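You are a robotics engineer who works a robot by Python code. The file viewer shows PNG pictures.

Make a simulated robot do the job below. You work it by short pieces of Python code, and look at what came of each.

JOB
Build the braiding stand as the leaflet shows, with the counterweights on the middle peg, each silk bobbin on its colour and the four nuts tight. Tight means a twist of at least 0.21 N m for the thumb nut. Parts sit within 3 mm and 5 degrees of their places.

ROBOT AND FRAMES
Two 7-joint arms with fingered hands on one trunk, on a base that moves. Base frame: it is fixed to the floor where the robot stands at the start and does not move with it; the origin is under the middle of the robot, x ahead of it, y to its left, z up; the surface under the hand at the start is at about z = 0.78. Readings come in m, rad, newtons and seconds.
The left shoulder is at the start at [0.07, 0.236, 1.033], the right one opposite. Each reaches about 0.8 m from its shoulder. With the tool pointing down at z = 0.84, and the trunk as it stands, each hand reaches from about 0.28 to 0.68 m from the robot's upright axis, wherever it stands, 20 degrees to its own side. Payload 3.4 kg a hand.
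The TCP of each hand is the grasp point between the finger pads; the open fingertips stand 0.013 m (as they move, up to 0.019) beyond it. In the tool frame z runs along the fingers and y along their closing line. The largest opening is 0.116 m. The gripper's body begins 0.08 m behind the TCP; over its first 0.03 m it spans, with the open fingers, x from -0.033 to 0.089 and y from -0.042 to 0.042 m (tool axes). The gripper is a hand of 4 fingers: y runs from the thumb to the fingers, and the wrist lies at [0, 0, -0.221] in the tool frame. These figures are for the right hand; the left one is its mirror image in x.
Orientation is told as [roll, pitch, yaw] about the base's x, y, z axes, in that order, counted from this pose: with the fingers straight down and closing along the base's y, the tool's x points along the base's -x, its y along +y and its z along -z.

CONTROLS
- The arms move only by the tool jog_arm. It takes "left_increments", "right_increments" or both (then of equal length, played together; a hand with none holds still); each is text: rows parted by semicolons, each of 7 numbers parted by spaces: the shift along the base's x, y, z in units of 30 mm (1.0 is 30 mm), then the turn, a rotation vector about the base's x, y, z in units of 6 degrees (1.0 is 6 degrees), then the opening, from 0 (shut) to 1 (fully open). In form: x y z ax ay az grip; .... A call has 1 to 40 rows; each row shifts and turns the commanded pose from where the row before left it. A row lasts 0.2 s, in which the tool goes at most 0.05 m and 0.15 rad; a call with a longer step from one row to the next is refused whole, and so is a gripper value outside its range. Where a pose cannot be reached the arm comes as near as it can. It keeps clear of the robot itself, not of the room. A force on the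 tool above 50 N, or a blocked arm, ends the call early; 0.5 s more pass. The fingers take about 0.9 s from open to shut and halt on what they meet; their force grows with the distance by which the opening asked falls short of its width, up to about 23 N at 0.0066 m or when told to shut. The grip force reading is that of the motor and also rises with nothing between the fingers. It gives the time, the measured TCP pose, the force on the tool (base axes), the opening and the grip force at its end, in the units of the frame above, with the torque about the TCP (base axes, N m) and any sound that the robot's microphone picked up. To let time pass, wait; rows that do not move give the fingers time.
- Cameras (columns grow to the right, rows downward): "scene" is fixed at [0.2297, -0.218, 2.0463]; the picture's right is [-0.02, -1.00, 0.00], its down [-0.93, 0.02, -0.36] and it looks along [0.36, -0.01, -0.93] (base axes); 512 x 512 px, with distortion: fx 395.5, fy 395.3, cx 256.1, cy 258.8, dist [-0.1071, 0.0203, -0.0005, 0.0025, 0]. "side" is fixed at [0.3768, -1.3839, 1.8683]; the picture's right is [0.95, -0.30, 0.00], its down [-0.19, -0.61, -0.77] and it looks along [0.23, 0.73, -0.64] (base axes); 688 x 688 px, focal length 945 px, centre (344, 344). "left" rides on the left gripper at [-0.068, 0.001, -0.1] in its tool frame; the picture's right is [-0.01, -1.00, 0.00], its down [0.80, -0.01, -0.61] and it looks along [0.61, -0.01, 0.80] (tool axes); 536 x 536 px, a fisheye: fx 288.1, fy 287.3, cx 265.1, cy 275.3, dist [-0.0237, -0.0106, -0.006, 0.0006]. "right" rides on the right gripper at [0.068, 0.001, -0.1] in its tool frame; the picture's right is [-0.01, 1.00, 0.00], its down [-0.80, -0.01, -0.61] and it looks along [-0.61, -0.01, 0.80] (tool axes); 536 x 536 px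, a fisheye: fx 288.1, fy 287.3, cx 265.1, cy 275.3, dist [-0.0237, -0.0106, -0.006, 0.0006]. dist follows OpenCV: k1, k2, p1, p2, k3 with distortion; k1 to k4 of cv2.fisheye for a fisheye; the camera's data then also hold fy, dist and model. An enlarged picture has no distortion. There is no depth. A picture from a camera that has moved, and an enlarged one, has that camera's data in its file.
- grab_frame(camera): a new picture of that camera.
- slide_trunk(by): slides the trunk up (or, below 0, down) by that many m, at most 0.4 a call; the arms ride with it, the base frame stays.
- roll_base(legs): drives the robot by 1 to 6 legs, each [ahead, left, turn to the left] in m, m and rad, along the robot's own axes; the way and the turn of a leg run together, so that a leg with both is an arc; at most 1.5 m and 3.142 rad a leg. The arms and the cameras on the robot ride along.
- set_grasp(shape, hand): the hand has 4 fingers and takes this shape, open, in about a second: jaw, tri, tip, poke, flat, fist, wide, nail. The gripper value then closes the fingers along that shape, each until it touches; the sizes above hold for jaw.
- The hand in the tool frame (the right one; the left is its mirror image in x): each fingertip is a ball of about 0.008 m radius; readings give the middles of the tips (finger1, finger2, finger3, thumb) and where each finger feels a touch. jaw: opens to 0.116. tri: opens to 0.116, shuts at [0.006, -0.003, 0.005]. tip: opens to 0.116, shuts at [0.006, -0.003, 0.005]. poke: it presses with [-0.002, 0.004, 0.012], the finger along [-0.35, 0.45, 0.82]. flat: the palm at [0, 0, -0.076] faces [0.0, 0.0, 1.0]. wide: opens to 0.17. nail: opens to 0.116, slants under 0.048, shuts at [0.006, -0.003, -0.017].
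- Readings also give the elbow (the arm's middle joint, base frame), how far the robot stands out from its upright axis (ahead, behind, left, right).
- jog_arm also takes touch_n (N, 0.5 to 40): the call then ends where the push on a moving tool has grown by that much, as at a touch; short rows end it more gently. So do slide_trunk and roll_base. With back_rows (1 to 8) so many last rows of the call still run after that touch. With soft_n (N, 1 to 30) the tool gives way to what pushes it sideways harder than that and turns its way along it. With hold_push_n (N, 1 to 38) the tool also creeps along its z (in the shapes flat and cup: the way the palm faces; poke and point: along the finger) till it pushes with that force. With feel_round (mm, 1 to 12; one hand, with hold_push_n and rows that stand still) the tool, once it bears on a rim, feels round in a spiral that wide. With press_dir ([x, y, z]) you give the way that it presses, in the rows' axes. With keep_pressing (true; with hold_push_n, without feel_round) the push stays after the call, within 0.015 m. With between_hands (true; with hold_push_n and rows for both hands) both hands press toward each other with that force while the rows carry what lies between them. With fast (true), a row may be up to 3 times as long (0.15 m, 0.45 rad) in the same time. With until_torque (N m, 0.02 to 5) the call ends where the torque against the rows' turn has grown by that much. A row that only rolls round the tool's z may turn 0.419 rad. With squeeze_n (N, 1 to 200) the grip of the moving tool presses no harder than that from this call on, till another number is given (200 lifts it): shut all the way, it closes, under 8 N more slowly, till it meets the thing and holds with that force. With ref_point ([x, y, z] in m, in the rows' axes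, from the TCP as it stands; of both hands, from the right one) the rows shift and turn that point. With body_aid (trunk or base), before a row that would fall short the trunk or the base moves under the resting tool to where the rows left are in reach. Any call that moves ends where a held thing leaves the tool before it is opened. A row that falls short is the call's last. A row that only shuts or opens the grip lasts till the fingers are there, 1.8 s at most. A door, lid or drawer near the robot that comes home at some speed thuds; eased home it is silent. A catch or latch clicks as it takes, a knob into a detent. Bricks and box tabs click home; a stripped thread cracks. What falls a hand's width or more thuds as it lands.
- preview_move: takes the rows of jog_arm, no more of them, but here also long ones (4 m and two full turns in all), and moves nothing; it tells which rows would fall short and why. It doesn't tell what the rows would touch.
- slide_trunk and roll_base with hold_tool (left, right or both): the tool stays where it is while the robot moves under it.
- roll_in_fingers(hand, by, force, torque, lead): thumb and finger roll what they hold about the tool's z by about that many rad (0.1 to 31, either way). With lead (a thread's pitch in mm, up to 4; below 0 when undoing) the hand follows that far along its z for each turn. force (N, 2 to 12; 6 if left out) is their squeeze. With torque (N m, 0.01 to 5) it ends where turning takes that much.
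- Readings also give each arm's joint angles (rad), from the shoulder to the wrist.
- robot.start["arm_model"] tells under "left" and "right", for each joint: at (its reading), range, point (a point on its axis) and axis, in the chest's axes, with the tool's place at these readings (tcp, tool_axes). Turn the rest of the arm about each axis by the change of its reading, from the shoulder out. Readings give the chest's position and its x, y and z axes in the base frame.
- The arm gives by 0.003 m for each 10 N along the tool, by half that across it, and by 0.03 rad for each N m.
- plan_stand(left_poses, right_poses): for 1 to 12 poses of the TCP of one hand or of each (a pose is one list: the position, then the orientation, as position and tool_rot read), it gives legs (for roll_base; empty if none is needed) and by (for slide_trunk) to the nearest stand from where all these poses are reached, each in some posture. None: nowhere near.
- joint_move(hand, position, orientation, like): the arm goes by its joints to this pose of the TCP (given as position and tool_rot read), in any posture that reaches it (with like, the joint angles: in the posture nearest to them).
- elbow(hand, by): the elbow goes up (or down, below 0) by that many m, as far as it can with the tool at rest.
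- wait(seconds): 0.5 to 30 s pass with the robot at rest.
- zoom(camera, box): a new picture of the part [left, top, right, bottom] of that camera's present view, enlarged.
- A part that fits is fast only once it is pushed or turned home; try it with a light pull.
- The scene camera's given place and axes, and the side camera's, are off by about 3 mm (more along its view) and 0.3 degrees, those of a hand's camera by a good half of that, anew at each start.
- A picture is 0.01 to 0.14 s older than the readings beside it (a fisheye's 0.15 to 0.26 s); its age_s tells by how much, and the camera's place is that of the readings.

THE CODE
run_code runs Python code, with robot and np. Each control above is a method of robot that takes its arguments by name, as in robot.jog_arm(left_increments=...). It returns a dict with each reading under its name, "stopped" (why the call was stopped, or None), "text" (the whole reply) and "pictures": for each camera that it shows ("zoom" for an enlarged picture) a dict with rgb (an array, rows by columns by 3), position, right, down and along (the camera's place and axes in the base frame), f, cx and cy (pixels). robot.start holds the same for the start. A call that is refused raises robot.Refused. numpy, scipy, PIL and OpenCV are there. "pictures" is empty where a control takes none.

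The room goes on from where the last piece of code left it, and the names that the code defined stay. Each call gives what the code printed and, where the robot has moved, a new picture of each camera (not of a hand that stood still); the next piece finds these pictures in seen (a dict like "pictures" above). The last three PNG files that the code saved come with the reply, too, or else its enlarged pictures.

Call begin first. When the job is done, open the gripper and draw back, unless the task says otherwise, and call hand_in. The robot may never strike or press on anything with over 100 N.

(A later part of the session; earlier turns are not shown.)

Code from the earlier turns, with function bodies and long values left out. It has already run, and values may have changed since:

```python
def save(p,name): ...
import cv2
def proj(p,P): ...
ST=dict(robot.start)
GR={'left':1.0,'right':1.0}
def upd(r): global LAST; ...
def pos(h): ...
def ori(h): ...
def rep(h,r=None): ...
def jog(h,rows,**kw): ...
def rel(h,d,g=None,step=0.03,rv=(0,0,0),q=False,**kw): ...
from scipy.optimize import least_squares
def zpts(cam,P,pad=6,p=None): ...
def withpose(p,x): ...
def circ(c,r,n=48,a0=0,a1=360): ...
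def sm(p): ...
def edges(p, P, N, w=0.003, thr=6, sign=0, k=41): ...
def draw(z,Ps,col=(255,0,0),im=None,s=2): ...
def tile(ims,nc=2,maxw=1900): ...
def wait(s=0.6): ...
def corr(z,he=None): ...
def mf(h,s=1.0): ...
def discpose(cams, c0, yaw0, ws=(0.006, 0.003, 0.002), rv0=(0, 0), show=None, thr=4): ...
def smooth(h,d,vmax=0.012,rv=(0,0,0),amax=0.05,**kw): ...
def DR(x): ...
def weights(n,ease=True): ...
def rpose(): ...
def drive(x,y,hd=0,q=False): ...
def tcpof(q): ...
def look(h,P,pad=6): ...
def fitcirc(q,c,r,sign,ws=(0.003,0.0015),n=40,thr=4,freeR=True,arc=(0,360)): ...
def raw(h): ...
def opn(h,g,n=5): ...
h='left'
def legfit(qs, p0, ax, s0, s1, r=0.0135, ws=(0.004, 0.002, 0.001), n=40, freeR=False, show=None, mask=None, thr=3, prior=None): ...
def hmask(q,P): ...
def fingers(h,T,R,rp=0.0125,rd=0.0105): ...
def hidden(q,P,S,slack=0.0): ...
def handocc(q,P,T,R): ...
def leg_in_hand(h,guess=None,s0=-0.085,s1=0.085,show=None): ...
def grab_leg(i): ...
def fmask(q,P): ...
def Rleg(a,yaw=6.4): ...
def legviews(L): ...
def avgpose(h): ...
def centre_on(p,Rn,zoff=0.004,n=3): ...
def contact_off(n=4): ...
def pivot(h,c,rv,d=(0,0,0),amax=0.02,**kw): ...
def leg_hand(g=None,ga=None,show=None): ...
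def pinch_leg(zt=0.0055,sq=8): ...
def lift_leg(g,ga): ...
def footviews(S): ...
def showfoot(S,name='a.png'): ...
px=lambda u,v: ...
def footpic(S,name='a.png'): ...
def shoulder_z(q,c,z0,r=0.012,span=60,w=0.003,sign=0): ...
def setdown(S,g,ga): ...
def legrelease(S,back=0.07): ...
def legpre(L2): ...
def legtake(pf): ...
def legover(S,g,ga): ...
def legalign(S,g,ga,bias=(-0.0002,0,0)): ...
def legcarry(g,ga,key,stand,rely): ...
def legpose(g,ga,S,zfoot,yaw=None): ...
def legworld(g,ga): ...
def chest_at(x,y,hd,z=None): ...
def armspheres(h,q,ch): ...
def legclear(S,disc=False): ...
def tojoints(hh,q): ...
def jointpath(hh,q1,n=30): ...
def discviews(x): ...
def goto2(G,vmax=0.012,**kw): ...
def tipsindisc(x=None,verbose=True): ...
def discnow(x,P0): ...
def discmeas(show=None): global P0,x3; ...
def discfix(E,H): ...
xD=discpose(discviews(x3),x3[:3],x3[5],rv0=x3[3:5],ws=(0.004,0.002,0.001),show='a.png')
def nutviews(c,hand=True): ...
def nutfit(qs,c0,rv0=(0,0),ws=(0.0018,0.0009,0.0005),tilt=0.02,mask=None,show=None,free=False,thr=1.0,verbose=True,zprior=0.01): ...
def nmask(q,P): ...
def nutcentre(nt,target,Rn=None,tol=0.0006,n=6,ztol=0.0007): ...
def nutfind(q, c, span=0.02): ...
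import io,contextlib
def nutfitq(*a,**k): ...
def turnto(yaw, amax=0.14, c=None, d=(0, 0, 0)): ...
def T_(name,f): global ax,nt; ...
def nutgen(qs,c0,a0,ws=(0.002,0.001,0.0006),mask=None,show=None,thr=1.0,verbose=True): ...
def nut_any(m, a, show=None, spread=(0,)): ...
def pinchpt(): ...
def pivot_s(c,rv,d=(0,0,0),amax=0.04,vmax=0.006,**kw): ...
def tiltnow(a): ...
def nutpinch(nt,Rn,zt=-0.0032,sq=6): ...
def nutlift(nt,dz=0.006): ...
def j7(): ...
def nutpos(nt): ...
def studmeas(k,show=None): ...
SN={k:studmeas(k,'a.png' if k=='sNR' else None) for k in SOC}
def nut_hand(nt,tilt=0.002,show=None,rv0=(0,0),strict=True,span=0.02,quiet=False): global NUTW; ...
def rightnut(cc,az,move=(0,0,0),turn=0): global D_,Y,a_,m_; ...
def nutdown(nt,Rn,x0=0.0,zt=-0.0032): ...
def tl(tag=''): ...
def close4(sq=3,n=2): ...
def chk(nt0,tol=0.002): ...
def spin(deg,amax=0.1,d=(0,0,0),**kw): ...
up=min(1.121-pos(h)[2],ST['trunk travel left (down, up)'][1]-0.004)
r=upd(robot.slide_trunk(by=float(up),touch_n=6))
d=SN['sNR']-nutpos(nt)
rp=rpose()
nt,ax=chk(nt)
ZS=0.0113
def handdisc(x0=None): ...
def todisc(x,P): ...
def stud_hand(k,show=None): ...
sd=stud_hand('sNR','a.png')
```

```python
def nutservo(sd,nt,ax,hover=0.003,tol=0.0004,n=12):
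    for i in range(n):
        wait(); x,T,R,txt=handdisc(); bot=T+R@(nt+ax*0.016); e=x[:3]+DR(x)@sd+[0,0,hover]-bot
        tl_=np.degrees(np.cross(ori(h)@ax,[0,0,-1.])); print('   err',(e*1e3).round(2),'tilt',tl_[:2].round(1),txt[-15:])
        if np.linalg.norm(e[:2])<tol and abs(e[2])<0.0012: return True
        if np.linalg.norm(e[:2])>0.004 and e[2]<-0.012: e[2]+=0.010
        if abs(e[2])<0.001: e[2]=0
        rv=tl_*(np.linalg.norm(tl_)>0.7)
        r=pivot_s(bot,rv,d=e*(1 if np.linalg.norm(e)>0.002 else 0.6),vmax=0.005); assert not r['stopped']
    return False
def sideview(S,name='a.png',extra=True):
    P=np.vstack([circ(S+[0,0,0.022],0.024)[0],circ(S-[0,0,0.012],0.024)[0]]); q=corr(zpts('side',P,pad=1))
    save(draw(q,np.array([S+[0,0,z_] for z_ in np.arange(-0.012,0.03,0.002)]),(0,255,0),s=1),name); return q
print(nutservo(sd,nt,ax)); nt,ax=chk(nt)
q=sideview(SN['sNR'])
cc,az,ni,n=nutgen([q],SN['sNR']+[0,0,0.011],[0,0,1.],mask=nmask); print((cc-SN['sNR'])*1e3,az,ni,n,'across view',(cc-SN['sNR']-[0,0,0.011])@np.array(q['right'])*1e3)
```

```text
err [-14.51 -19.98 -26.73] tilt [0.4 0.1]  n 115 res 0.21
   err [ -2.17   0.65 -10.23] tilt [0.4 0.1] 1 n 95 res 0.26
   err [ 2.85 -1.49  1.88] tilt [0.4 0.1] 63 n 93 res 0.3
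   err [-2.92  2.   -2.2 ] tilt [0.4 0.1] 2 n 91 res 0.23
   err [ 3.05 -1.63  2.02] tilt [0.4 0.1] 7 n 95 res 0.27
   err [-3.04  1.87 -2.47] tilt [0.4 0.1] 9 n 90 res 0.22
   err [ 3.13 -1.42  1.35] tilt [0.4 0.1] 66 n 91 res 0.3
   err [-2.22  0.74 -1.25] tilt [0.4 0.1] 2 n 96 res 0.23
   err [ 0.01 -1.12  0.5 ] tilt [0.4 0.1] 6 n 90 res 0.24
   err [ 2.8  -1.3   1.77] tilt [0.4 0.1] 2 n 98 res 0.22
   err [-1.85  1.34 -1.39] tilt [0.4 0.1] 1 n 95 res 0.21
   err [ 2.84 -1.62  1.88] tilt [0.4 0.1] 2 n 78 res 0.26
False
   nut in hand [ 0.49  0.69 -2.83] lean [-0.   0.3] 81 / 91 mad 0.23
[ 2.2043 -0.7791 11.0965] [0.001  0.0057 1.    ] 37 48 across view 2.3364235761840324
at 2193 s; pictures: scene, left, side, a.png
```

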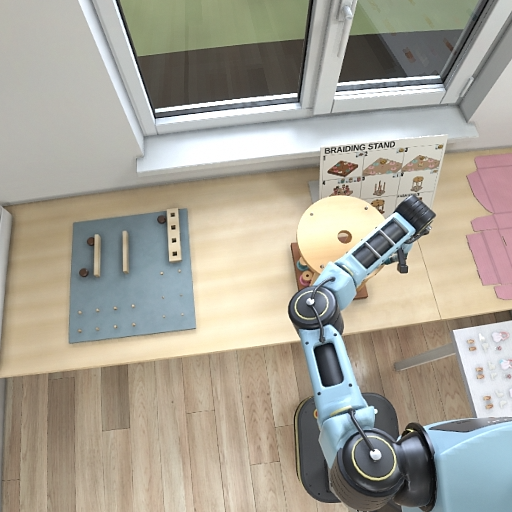

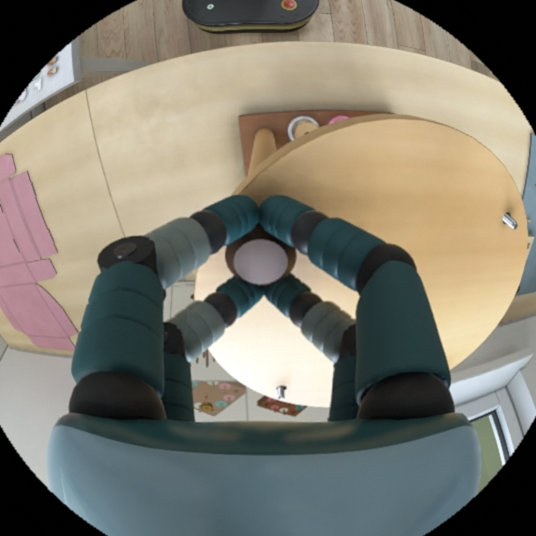

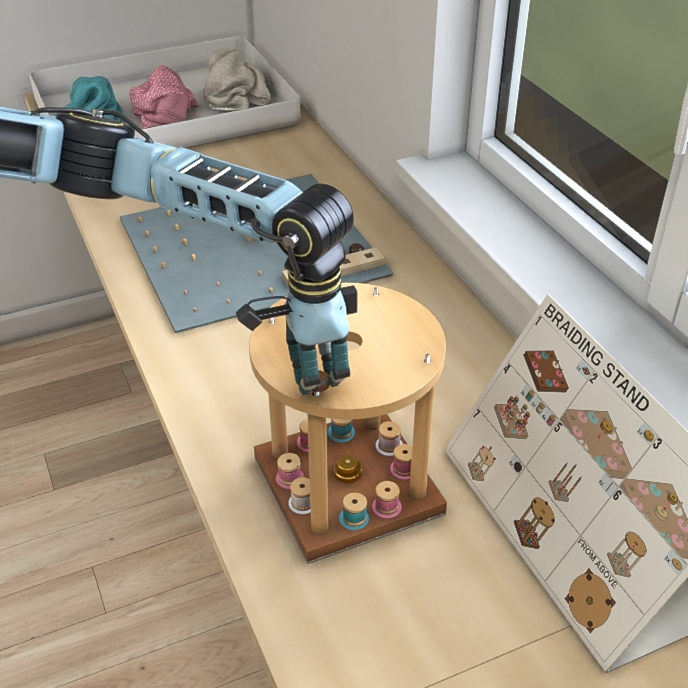

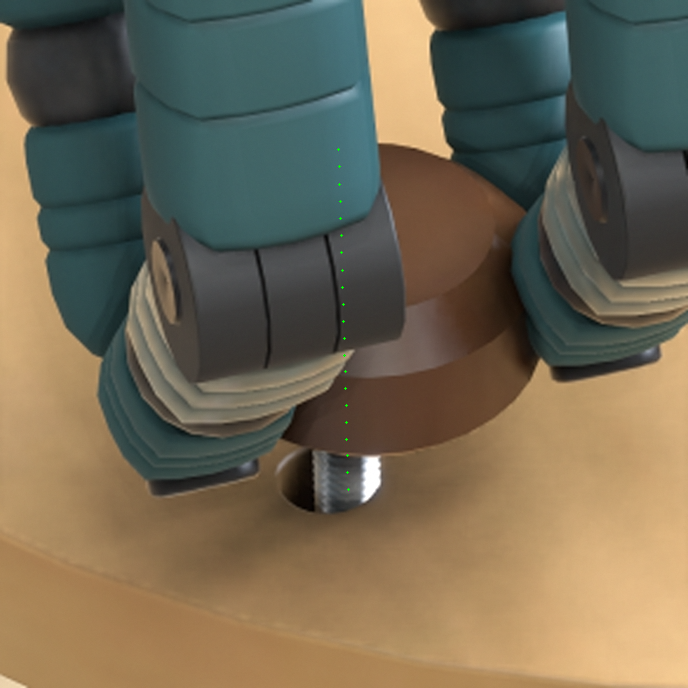

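```python
DONE=set()
def camloc(q=None,verbose=False,extra=()):
    # hand camera pose against the disc's rim and middle hole; its turn is held near the arm's reading
    q=q or raw(h); x=np.zeros(6); Rd_=DR(xD); sm(q)
    M=[tuple(v@Rd_.T for v in circ([0,0,0],0.1298,240))+(0,),tuple(v@Rd_.T for v in circ([0,0,0],0.02,40))+(1,)]
    for w in(0.005,0.0025,0.0012,0.0008):
        qq=withpose(q,x); T,R=tcpof(qq); S=fingers(h,T,R,rp=0.0135,rd=0.0115)+[(T+R@[0,0,0.004],0.018)]+[(SN[k]-[0,0,0.003],0.019) for k in DONE]; D=[]
        for j,(P,N,sg) in enumerate(M):
            P=P+xD[:3]; uv=np.atleast_2d(proj(qq,P)); m=~hidden(qq,P,S,0.0)&(uv[:,1]<412)&(np.hypot(uv[:,0]-266,uv[:,1]-272)<275)&((P-qq['position'])@qq['along']>0.01)
            if j==0: m&=((qq['position']-P)*N).sum(1)<0
            if m.sum()<2: continue
            E,ok,b=edges(qq,P[m],N[m],w=w,thr=2.5,sign=sg)
            if ok.sum(): D.append((P[m][ok],N[m][ok],E[ok]))
        P,N,E=[np.vstack(v) for v in zip(*D)]; Tn=np.cross([0,0,1.],N)
        def f(x):
            qq=withpose(q,x); a=np.atleast_2d(proj(qq,P)); b=np.atleast_2d(proj(qq,P+Tn*0.001)); t=b-a; t/=np.linalg.norm(t,axis=1)[:,None]
            r=t[:,0]*(E-a)[:,1]-t[:,1]*(E-a)[:,0]; r=r/0.5; r=np.sign(r)*np.sqrt(np.log1p(r*r))
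            return np.r_[r,x[:3]/0.003,x[3:5]/0.0015,x[5]/0.0005]
        s=least_squares(f,x,x_scale=0.001); x=s.x
    if verbose: print('   camloc',(x[:3]*1e3).round(2),np.degrees(x[3:]).round(2),len(P),'mad %.2f'%np.median(abs(s.fun[:-6])))
    return withpose(q,x),x
def stud_hand(k,show=None):
    q0,x=camloc(verbose=True); T,R=tcpof(q0); s0=SN[k]
    q=look(h,np.vstack([circ(s0,0.008)[0],circ(s0-[0,0,0.012],0.008)[0]])-x[:3])
    for kk in('position',): q[kk]=q0[kk]
    T2,R2=tcpof(q); Q=R@R2.T
    qr=raw(h); Tr,Rr=tcpof(qr)
    q=withpose(look(h,np.vstack([circ(s0,0.008)[0],circ(s0-[0,0,0.012],0.008)[0]])-x[:3]),x); best=None
    for dx in(0,-0.0008,0.0008,-0.0016,0.0016):
        for dy in(0,-0.0008,0.0008,-0.0016,0.0016):
            try: c,r,n=fitcirc(q,s0+[dx,dy,0],0.00196,0,ws=(0.0006,0.0004,0.0002),thr=1.5,freeR=False)
            except Exception: continue
            if best is None or n>best[2]: best=(c,r,n)
    c,r,n=best; c,r,n=fitcirc(q,c,0.00196,0,ws=(0.0003,0.0002),thr=1.5)
    if show: save(draw(q,np.vstack([circ(c,r,16)[0],circ(c-[0,0,0.0015],0.003,16)[0],circ(c-[0,0,ZS],0.003,16)[0]]),s=1),show)
    print('   stud by hand cam minus fixed cams',((c-s0)*1e3).round(2),'r %.2f'%(r*1e3),n); return c
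def nutservo(S,nt,ax,hover=0.003,tol=0.0004,n=12):
    for i in range(n):
        wait(); q,x=camloc(); T,R=tcpof(q); bot=T+R@(nt+ax*0.016); e=S+[0,0,hover]-bot
        tl_=np.degrees(np.cross(ori(h)@ax,[0,0,-1.])); print('   err',(e*1e3).round(2),'tilt',tl_[:2].round(1),'cam-arm',(x[:3]*1e3).round(1))
        if np.linalg.norm(e[:2])<tol and abs(e[2])<0.0013: return True
        if np.linalg.norm(e[:2])>0.004 and e[2]<-0.012: e[2]+=0.010
        if abs(e[2])<0.001: e[2]=0
        rv=tl_*(np.linalg.norm(tl_)>0.7)
        r=pivot_s(bot,rv,d=e*(1 if np.linalg.norm(e)>0.003 else 0.6),vmax=0.005); assert not r['stopped']
    return False
def sidecheck(S,hover=0.003):
    q=sideview(S); cc,az,ni,n=nutgen([q],S+[0,0,0.008+hover],[0,0,1.],mask=nmask); d=cc-S-[0,0,0.008+hover]
    print('   side cam: nut off stud across %.2f, up the picture %.2f'%(d@np.array(q['right'])*1e3,-d@np.array(q['down'])*1e3),ni,n); return d,q
smooth(h,ori(h)@[0.016,0,-0.018],0.005); wait(); SH=stud_hand('sNR','b.png')
print(nutservo(SH,nt,ax)); d,q=sidecheck(SN['sNR'])
```

```text
L t 2195.4 p [ 0.6203 -0.5542  1.1121] rot [   0.1    0.1 -179.6] F [-0.1, -0.3, -0.3] M [0.03, 0.0, 0.05] gap 0.0007 gf 2.9  
   camloc [ 0.88  0.89 -1.14] [0.04 0.05 0.  ] 95 mad 0.39
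   stud by hand cam minus fixed cams [0.13 1.21 0.  ] r 1.95 40
   err [-19.08   0.83 -18.83] tilt [0.4 0.1] cam-arm [ 0.9  1.1 -1.1]
   err [  0.39   0.14 -10.18] tilt [0.4 0.1] cam-arm [ 0.5 -0.8 -1.5]
   err [-0.43  0.2  -0.09] tilt [0.4 0.1] cam-arm [ 0.8 -0.4 -1.8]
   err [-0.41  0.19 -0.06] tilt [0.4 0.1] cam-arm [ 0.6 -0.4 -1.8]
   err [-0.44  0.14 -0.04] tilt [0.4 0.1] cam-arm [ 0.6 -0.4 -1.9]
   err [0.16 0.21 0.5 ] tilt [0.4 0.1] cam-arm [ 1.8  0.3 -1.5]
True
   side cam: nut off stud across -0.68, up the picture -0.24 39 48
at 2204 s; pictures: scene, side, b.png, a.png
```

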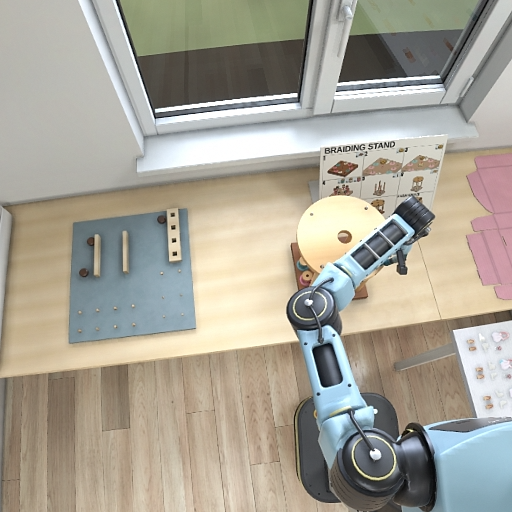

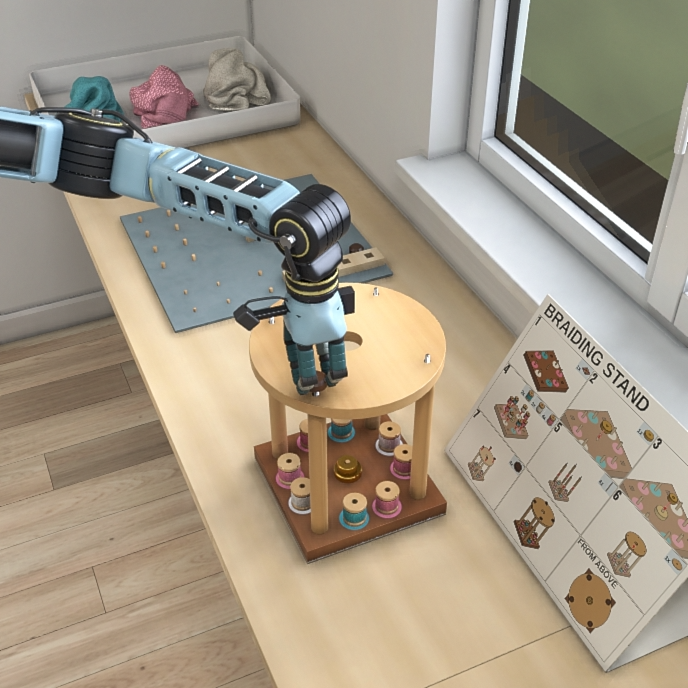

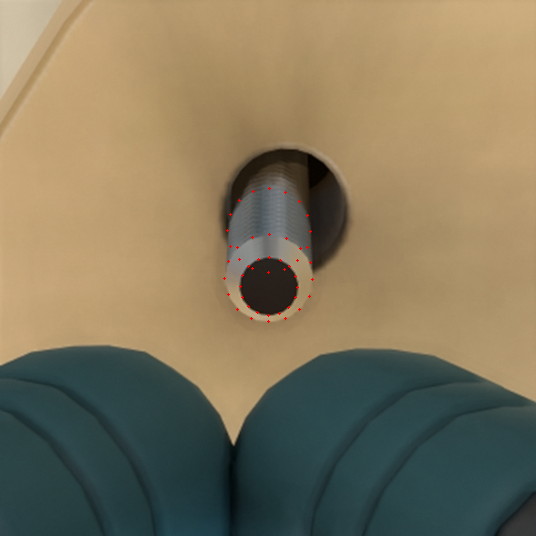

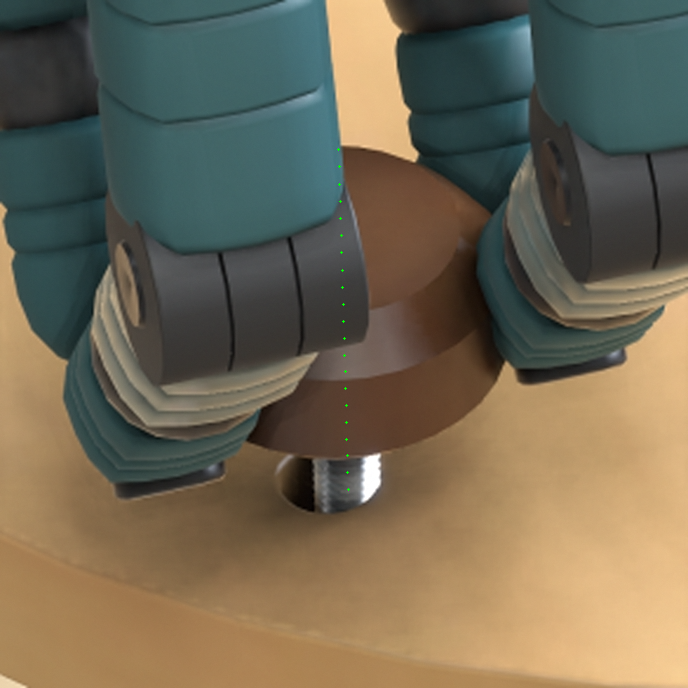

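```python
def nutstate(S,nt,tag=''):
    nt,ax=nut_hand(nt,tilt=0.1,quiet=True,strict=False); q,x=camloc(); T,R=tcpof(q); bot=T+R@(nt+ax*0.016)
    print('  ',tag,'bottom - stud top',((bot-S)*1e3).round(2),'in hand',(nt*1e3).round(2),'lean',np.degrees((R@ax)[:2]).round(1)); return nt,ax,bot-S
rel(h,[0.0005,0,-0.0015],q=True)
for i in range(14):
    F=mf(h,0.8); nt,ax,e=nutstate(SH,nt,str(F))
    if F[2]>1.2: break
    rel(h,[0,0,-0.0008],q=True)
q=sideview(SN['sNR'])
```

```text
[-0.22  0.1  -0.17] bottom - stud top [-0.04  0.16  1.13] in hand [ 0.53  0.71 -2.76] lean [ 0.1 -0.4]
   [-0.02  0.06  0.02] bottom - stud top [-1.   -0.38  0.65] in hand [ 0.48  0.68 -2.87] lean [ 0.2 -0.3]
   [ 0.23 -0.27  0.07] bottom - stud top [-0.86  1.01  0.07] in hand [ 0.52  0.71 -2.77] lean [-0.  -0.3]
   [-0.07  0.02 -0.2 ] bottom - stud top [-0.54  0.52 -0.72] in hand [ 0.48  0.69 -2.87] lean [ 0.1 -0.3]
   [ 0.18 -0.23 -0.69] bottom - stud top [-0.15  0.25 -1.72] in hand [ 0.47  0.68 -2.91] lean [ 0.1 -0.2]
   [ 0.07 -0.02  0.08] bottom - stud top [-0.16  0.28 -2.09] in hand [ 0.48  0.7  -2.84] lean [ 0.  -0.2]
   [ 0.14 -0.05  0.05] bottom - stud top [ 0.22  0.22 -3.45] in hand [ 0.45  0.69 -2.92] lean [ 0.1 -0.4]
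   [-0.2  -0.48  0.34] bottom - stud top [ 0.54  0.62 -4.15] in hand [ 0.52  0.72 -2.81] lean [ 0.3 -0.9]
   [ 0.04 -0.68  0.17] bottom - stud top [ 0.6   0.65 -4.28] in hand [ 0.52  0.74 -2.77] lean [ 0.4 -0.9]
   [ 0.05 -0.34 -0.23] bottom - stud top [ 0.26  0.64 -5.29] in hand [ 0.53  0.75 -2.75] lean [ 0.3 -0.6]
   [ 0.17 -0.07 -0.16] bottom - stud top [ 0.56  1.15 -5.31] in hand [ 0.45  0.72 -2.94] lean [ 0.1 -0.5]
   [ 0.05 -0.17 -0.02] bottom - stud top [-0.2   0.63 -6.79] in hand [ 0.52  0.75 -2.78] lean [ 0.2 -0.3]
   [ 0.4  -0.11  0.29] bottom - stud top [-0.14  0.32 -7.61] in hand [ 0.48  0.81 -2.97] lean [ 0.2 -0.1]
   [0.26 0.46 3.06] bottom - stud top [ 0.05  0.81 -7.46] in hand [ 0.5   0.77 -3.31] lean [ 0.3 -0.1]
at 2221 s; pictures: scene, left, side, a.png
```

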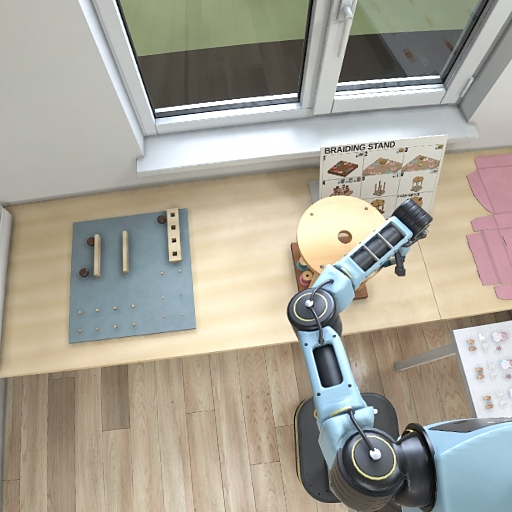

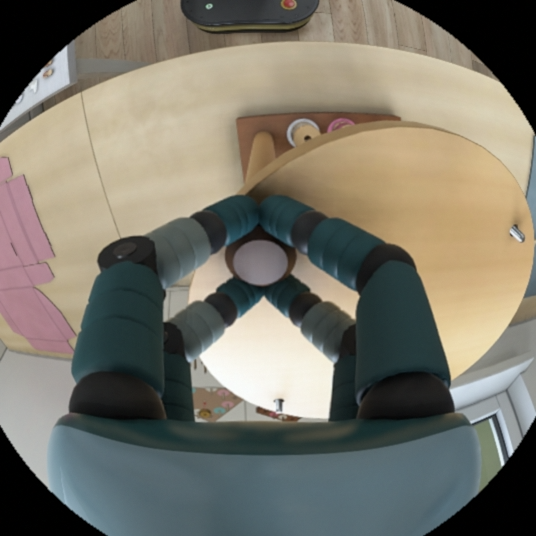

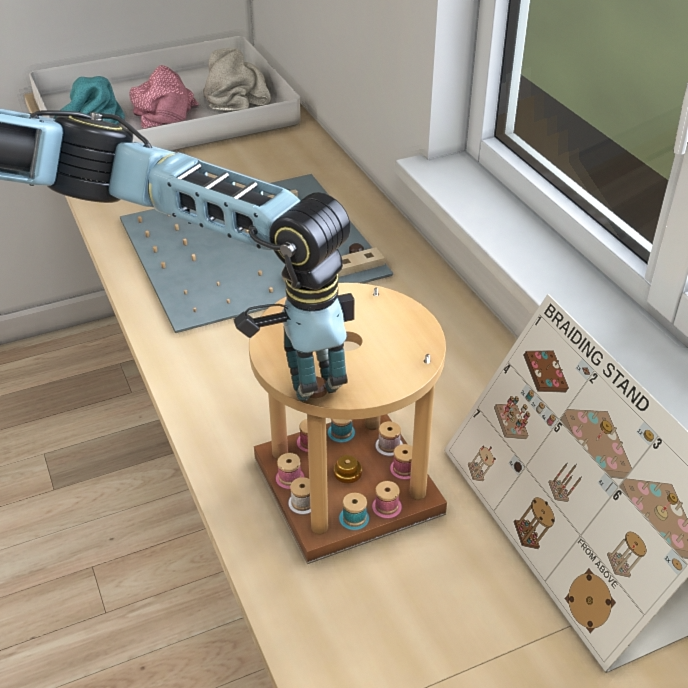

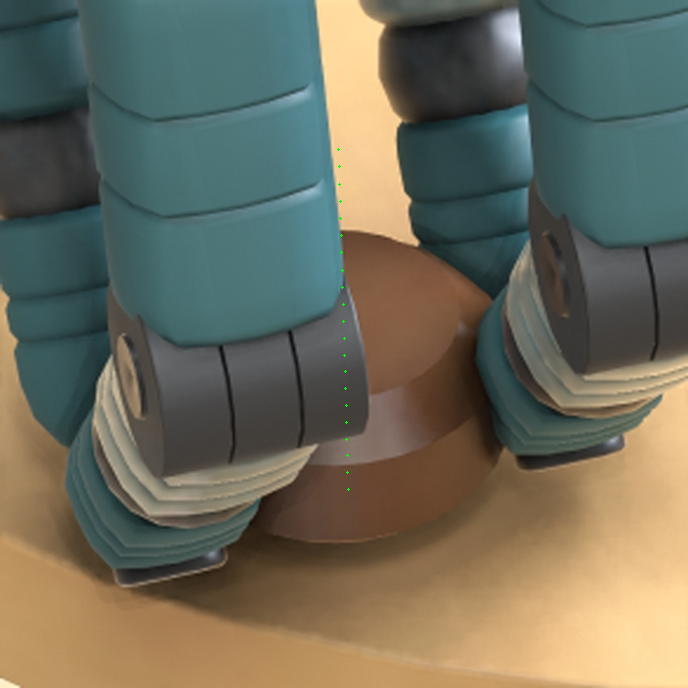

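```python
def wrench(n=3,s=0.5):
    M=[];F=[]
    for i in range(n): r=wait(s); M.append(r['left_moment']); F.append(r['left_mean force'])
    return np.mean(F,0),np.mean(M,0)
def twist(rad,pitch=0.001,per=0.2,dz=0.0,**kw):
    # clockwise from above, following the thread
    n=int(np.ceil(abs(rad)/per)); z=(-pitch*rad/2/np.pi+dz)/n
    return jog(h,[[0,0,z/0.03,0,0,-np.degrees(rad)/n/6,GR[h]]]*n,**kw)
for i in range(4):
    j0=j7(); r=twist(1.25,until_torque=0.12); F,M=wrench(2); tl('j7 %.2f'%j7()); print(r['stopped'],[ (k,r[k]) for k in r if 'sound' in k or 'heard' in k]); nt,ax,e=nutstate(SH,nt,'F %s M %s'%(F.round(1),M.round(3)))
    if r['stopped']: break
q=sideview(SN['sNR'])
```

```text
j7 1.25 y [ 9.1  5.6 -8.2 -6.1] z [4.  4.2 3.7 4.3] gf 2.9 gap 0.0008 touch [1, 1, 1, 1] 
None []
   F [ 0.3 -0.5  1. ] M [ 0.01  -0.005  0.05 ] bottom - stud top [-0.81  0.11 -7.3 ] in hand [ 0.43  0.79 -3.13] lean [ 0.2 -0.3]
j7 0.02 y [ 9.1  5.6 -8.2 -6.1] z [4.  4.2 3.7 4.3] gf 2.7 gap 0.0008 touch [1, 1, 1, 1] 
None []
   F [ 0.6 -0.2  1.5] M [-0.01  -0.015  0.025] bottom - stud top [-1.31 -0.37 -7.28] in hand [ 0.49  0.77 -3.15] lean [-0.1 -0.2]
j7 -1.22 y [ 9.1  5.6 -8.2 -6.1] z [4.  4.2 3.7 4.3] gf 3.1 gap 0.0008 touch [1, 1, 1, 1] 
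None []
   F [ 0.  -0.7 -1.1] M [-0.005  0.015  0.02 ] bottom - stud top [-1.48 -0.33 -7.52] in hand [ 0.5   0.68 -2.81] lean [-0.2 -0.2]
j7 -2.46 y [ 9.1  5.6 -8.2 -6.1] z [4.  4.2 3.7 4.3] gf 2.9 gap 0.0008 touch [1, 1, 1, 1] 
None []
   F [-0.5 -0.5  1.8] M [-0.015 -0.01   0.015] bottom - stud top [-1.46  0.04 -7.68] in hand [ 0.54  0.64 -3.09] lean [0.  0.4]
at 2233 s; pictures: scene, left, side, a.png
```

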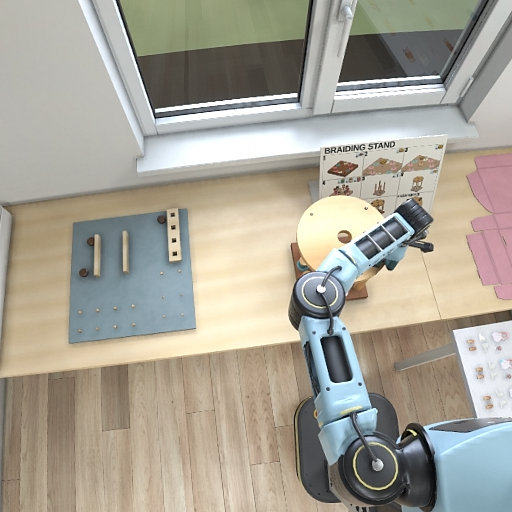

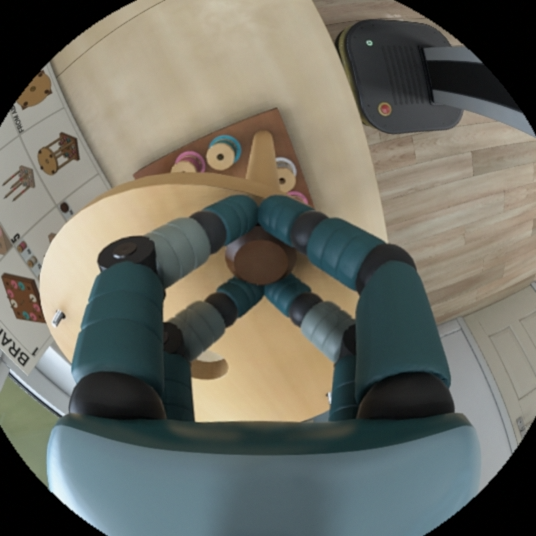

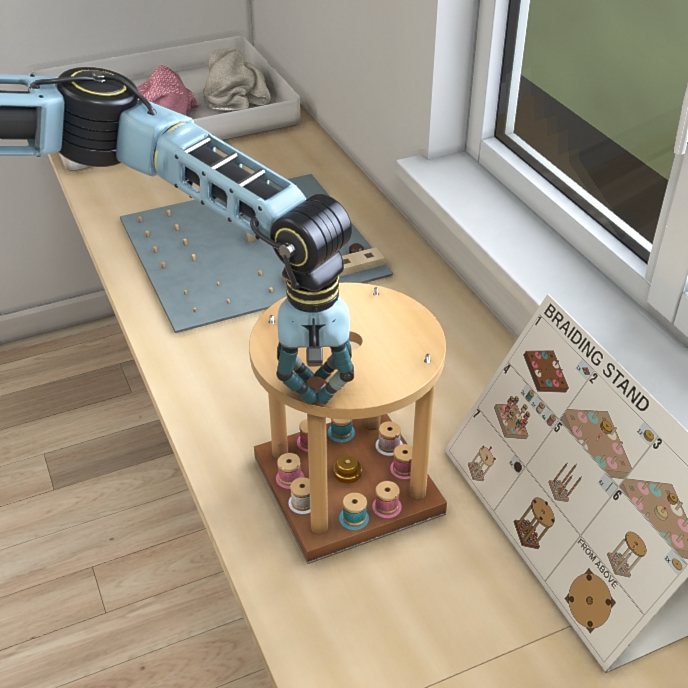

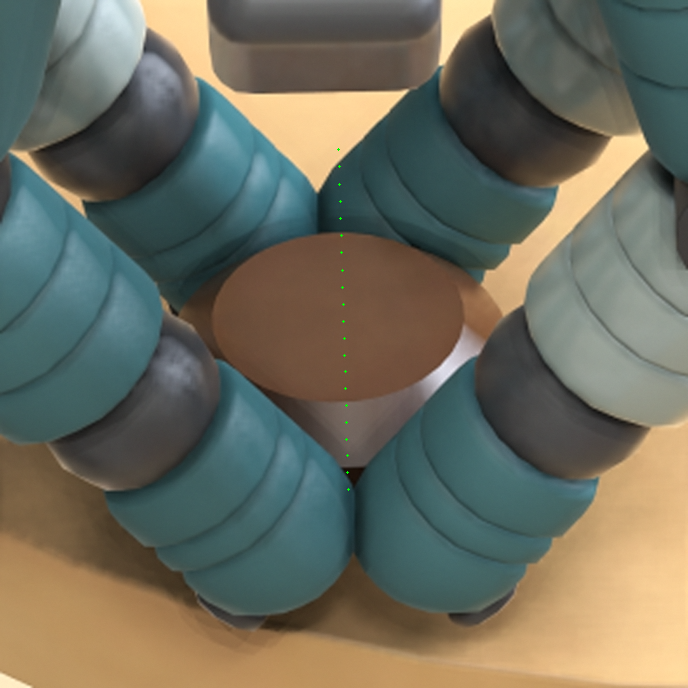

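```python
import inspect
print(pos(h), j7(), nt, SH)
```

```text
[ 0.6012 -0.5534  1.0817] -2.456 [ 0.0005  0.0006 -0.0031] [ 0.6032 -0.5542  1.077 ]
at 2233 s; pictures: none, as the robot has not moved
```

```python
print(list(ST.keys()))
q1=sideview(SN['sNR'],'tmp.png'); q2=raw(h)
save(tile([cv2.resize(q1['rgb'],(800,800)),cv2.resize(q2['rgb'],(800,800))]),'a.png')
```

```text
['stopped', 'text', 'time', 'left_position', 'left_tool_rot', 'left_contact_force', 'left_moment', 'left_finger_gap', 'left_grip_force', 'left_shape', 'left_fingertips', 'left_joint angles', 'left_elbow', 'right_position', 'right_tool_rot', 'right_contact_force', 'right_moment', 'right_finger_gap', 'right_grip_force', 'right_shape', 'right_fingertips', 'right_joint angles', 'right_elbow', 'trunk travel left (down, up)', 'robot x, y, heading', 'stands out', 'chest position', 'chest axes', 'pictures', 'arm_model', "left joints allow a turn about the tool's z of", 'left hand out of reach, approached as far as the arm can', 'left_mean force', 'right_mean force', "right joints allow a turn about the tool's z of", 'left_touch', 'stopped in row 6 (left hand)', 'right_touch', 'stopped in row 9 (left hand)', 'stopped in row 7 (left hand)', 'stopped in row 5 (left hand)', 'stopped in row 4 (left hand)', 'stopped in row 10 (left hand)', 'stopped in row 2 (left hand)', 'fingers rolled', 'strokes', 'stopped in row 3 (left hand)']
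at 2233 s; pictures: tmp.png, a.png
```

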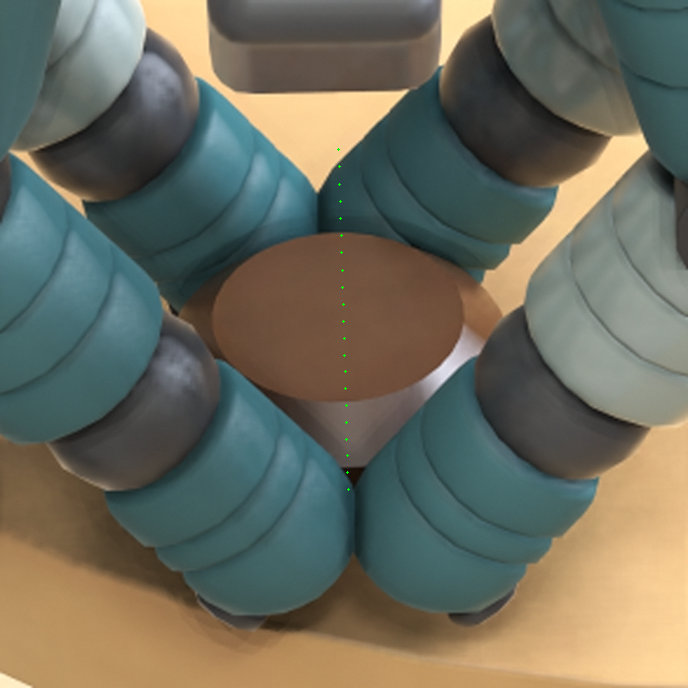

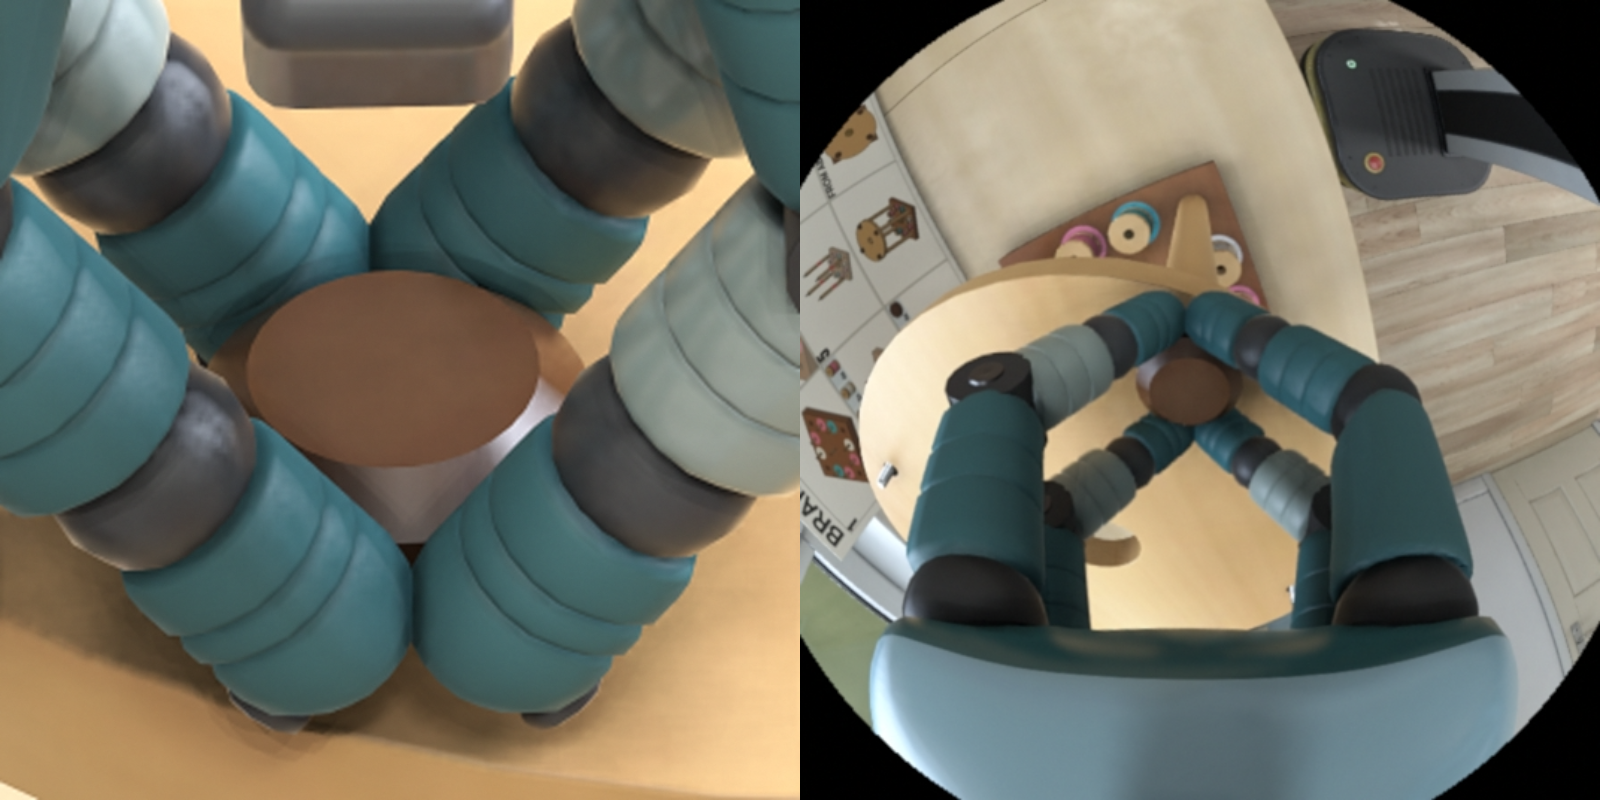

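```python
F,M=wrench(2); print(F,M); nt,ax,b=nutstate(SH,nt,'before')
for i in range(3):
    rel(h,[0,0,0.0006],q=True); F,M=wrench(2); print(F.round(2),M.round(3),pos(h)); nt,ax,b=nutstate(SH,nt,'pull')
    if F[2]<-1.5: break
```

```text
[-0.035 -0.66   1.585] [-0.035 -0.005  0.025]
   before bottom - stud top [-1.53 -0.01 -7.65] in hand [ 0.51  0.63 -3.11] lean [0.1 0.3]
[-0.47 -0.62 -0.9 ] [-0.015  0.035  0.05 ] [ 0.6015 -0.5536  1.0821]
   pull bottom - stud top [-1.11 -0.12 -7.59] in hand [ 0.47  0.6  -2.89] lean [-0.2  0.3]
[-0.47 -0.25 -1.03] [-0.02 -0.01  0.04] [ 0.6015 -0.5536  1.0821]
   pull bottom - stud top [-1.08 -0.11 -7.68] in hand [ 0.5   0.62 -2.8 ] lean [-0.2  0.2]
[ 0.18  0.02 -3.02] [-0.01  -0.01  -0.005] [ 0.5997 -0.5532  1.0833]
   pull bottom - stud top [-1.24  0.11 -7.86] in hand [ 0.55  0.69 -2.44] lean [0.2 0.3]
at 2238 s; pictures: scene, side, 4131_zoom.png, 4137_zoom.png, 4143_zoom.png
```

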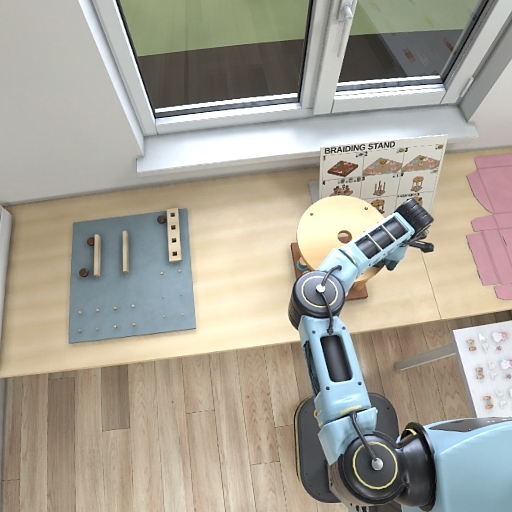

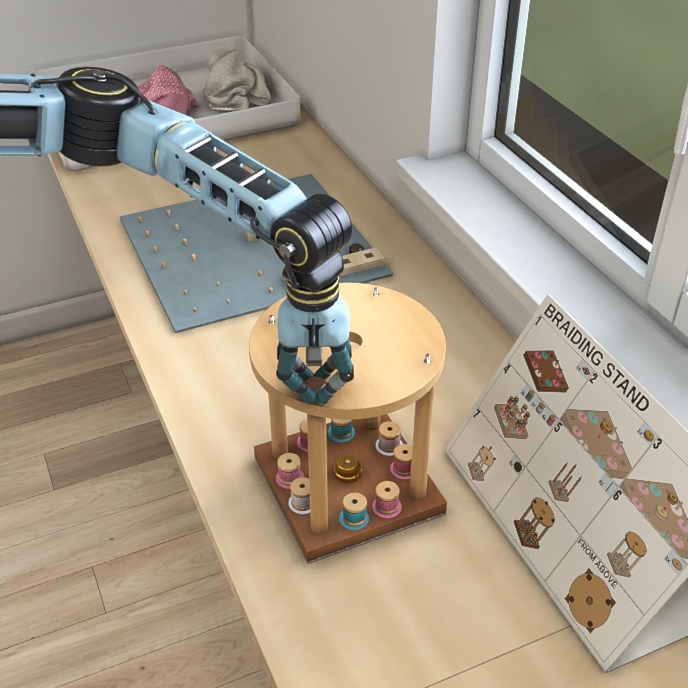

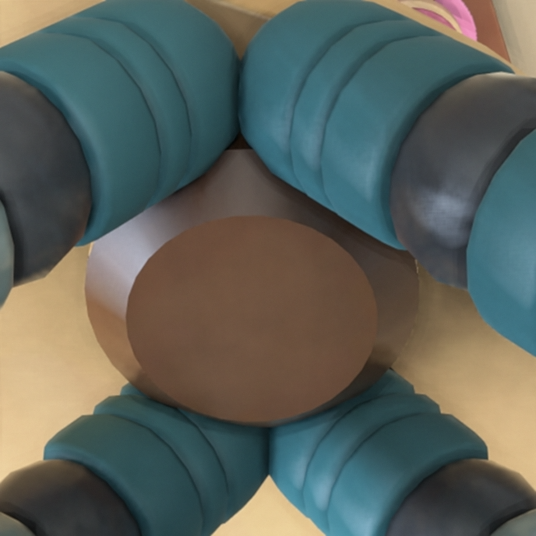

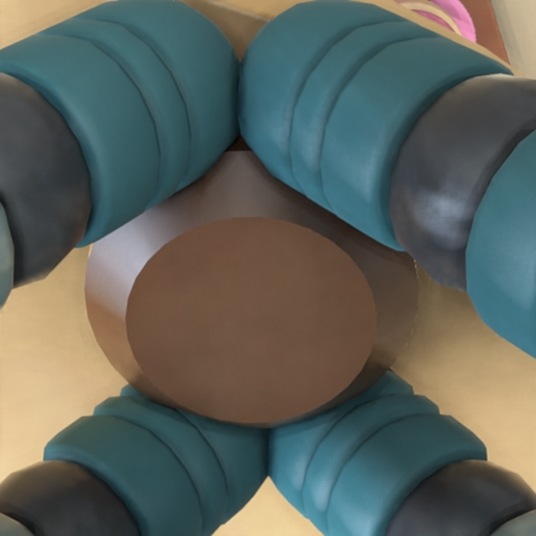

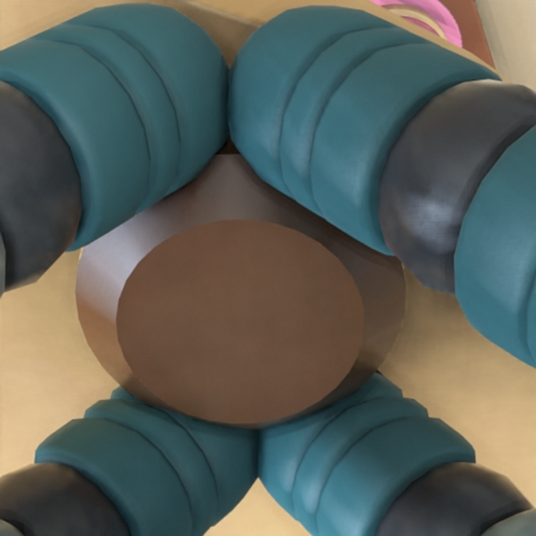

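```python
rel(h,[0.0003,0,-0.0008],q=True); F,M=wrench(1); print(F.round(2),M.round(3),pos(h))
opn(h,0.19); tl('open'); F,M=wrench(1); print(F.round(2),M.round(3),pos(h))
nt,ax=nut_hand(nt); print(nutpos(nt))
q2=raw(h); save(cv2.resize(q2['rgb'],(800,800)),'a.png')
```

```text
[-0.76  0.33 -1.82] [ 0.01 -0.01  0.02] [ 0.6024 -0.554   1.0825]
open y [ 18.1  19.2 -18.7 -18.8] z [4.1 5.1 5.3 5.4] gf 0.0 gap 0.0226 touch [0, 0, 0, 0] 
[0.01 0.23 0.19] [-0.03 -0.01 -0.01] [ 0.6025 -0.554   1.083 ]
   nut in hand [ 0.36 -0.3  -2.18] lean [-0.3  0.2] 129 / 135 mad 0.19
[ 0.6023 -0.5536  1.0852]
at 2242 s; pictures: scene, left, side, a.png
```

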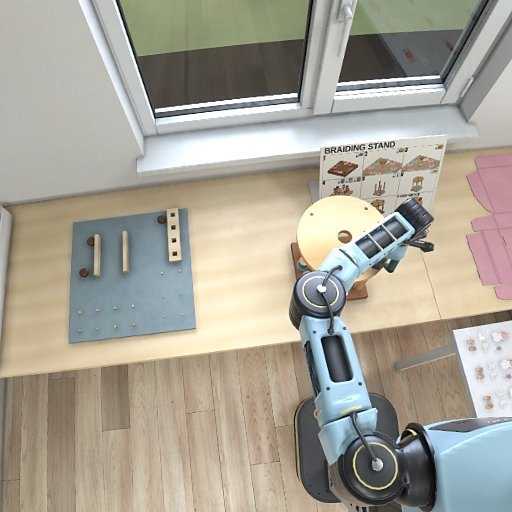

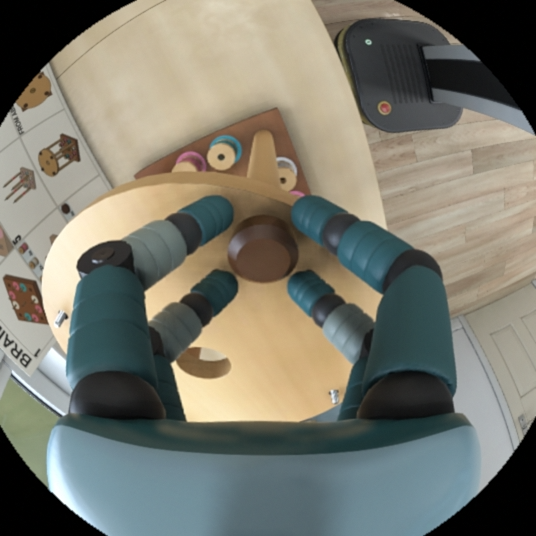

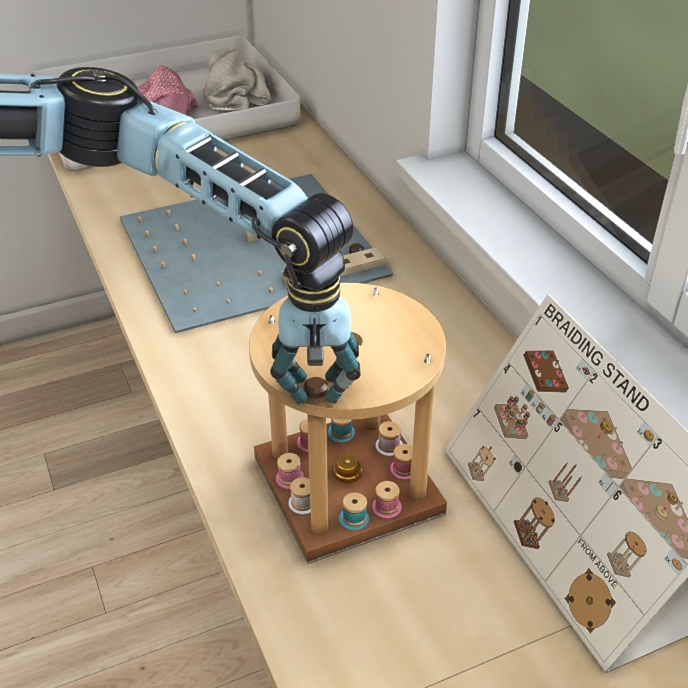

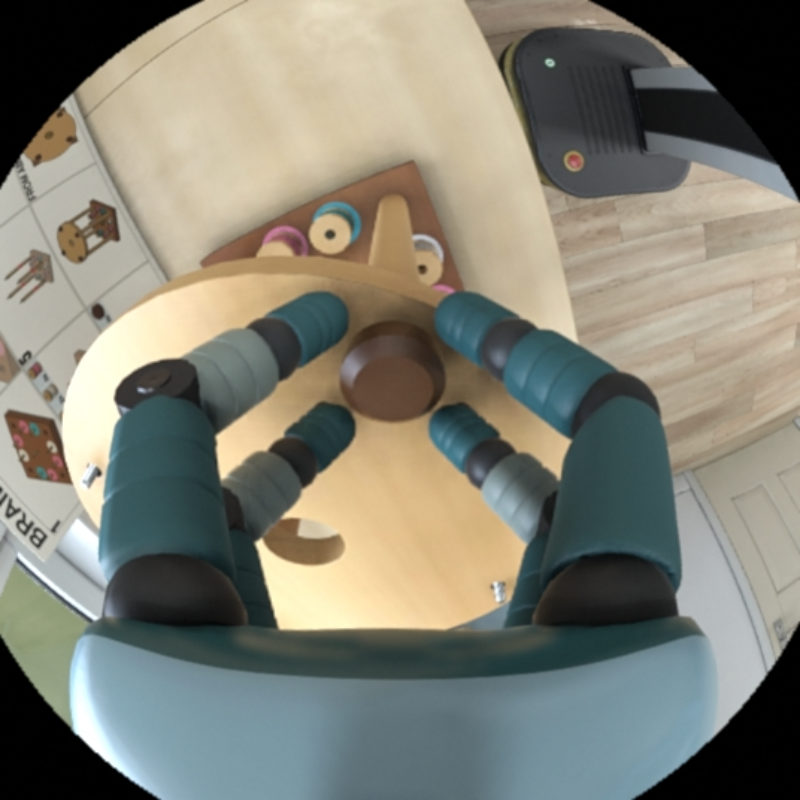

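```python
def vert():
    # the turn (deg) that brings the tool's z straight down
    return np.degrees(np.cross(ori(h)[:,2],[0,0,-1.]))
def windback(nt,jt=2.6,g=0.25):
    opn(h,g); tl('   open'); tp=np.array(ST['left_fingertips'])
    assert np.all(abs(tp[:,1])>0.017) and not any(v is not None for v in (LAST.get('left_touch') or [])),'a finger stays on the nut'
    d=jt-j7(); n=int(np.ceil(abs(d)/0.3)); w=weights(n)
    r=jog(h,[[0,0,0,0,0,np.degrees(d)*k/6,GR[h]] for k in w],touch_n=3); assert not r['stopped'],r['stopped']
    return r
def regrasp(nt,zt=-0.002,sq=3):
    nt=nutcentre(nt,np.array([0,0,zt]),None,tol=0.0006,ztol=0.0006,n=5)
    opn(h,0.17); close4(sq); F,M=wrench(1); print('   F',F.round(2),'M',M.round(3),'j7',j7(),'vert',vert().round(2)); return nt
windback(nt); print(j7(),pos(h)); nt=regrasp(nt)
nt,ax,b=nutstate(SH,nt,'held')
for i in range(4):
    r=twist(1.28,per=0.16,until_torque=0.12); F,M=wrench(1); print('   j7',j7(),'F',F.round(2),'M',M.round(3),'Mend',r['left_moment'],pos(h),r['stopped'] or '')
    if r['stopped'] or np.linalg.norm(F[:2])>3: break
nt,ax,b=nutstate(SH,nt,'after')
save(cv2.resize(raw(h)['rgb'],(700,700)),'a.png')
```

```text
open y [ 22.3  23.4 -21.3 -23.3] z [4.1 4.6 5.5 4.5] gf 0.1 gap 0.0292 touch [0, 0, 0, 0] 
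2.546 [ 0.6014 -0.5525  1.0833]
   nut in hand [ 1.32  1.25 -2.35] lean [0.1 0.1] 134 / 135 mad 0.18
   nut in hand [ 0.32 -0.02 -2.63] lean [0.1 0.1] 136 / 137 mad 0.2
   nut in hand [ 0.02 -0.23 -2.43] lean [0.1 0.1] 138 / 139 mad 0.2
held y [  8.7   9.2 -10.1  -9.1] z [4.7 4.8 3.4 3.2] gf 2.6 gap 0.0052 touch [1, 1, 1, 1] 
   F [-0.14 -0.59  0.68] M [-0.01  0.03  0.02] j7 2.541 vert [-0.18  0.04  0.  ]
   held bottom - stud top [ 0.42  0.63 -8.28] in hand [ 0.33 -0.55 -2.95] lean [-0.  -0.1]
   j7 1.283 F [-0.69 -0.22 -0.01] M [ 0.02 -0.01  0.05] Mend [0.0, -0.01, 0.05] [ 0.6042 -0.5533  1.0823] 
   j7 0.019 F [-0.17 -0.05 -1.58] M [0.03 0.03 0.02] Mend [0.02, -0.01, 0.04] [ 0.6022 -0.5537  1.084 ] 
   j7 -1.248 F [-0.23  0.45  0.15] M [ 0.02 -0.01  0.01] Mend [0.0, 0.03, 0.03] [ 0.6026 -0.5545  1.0847] 
   j7 -2.513 F [-0.04  0.3   0.27] M [-0.01  0.    0.01] Mend [-0.05, -0.01, 0.03] [ 0.6024 -0.5541  1.084 ] 
   after bottom - stud top [-1.39 -0.3  -8.  ] in hand [ 0.38 -0.65 -1.25] lean [-0.2  0.4]
at 2267 s; pictures: scene, left, side, a.png
```

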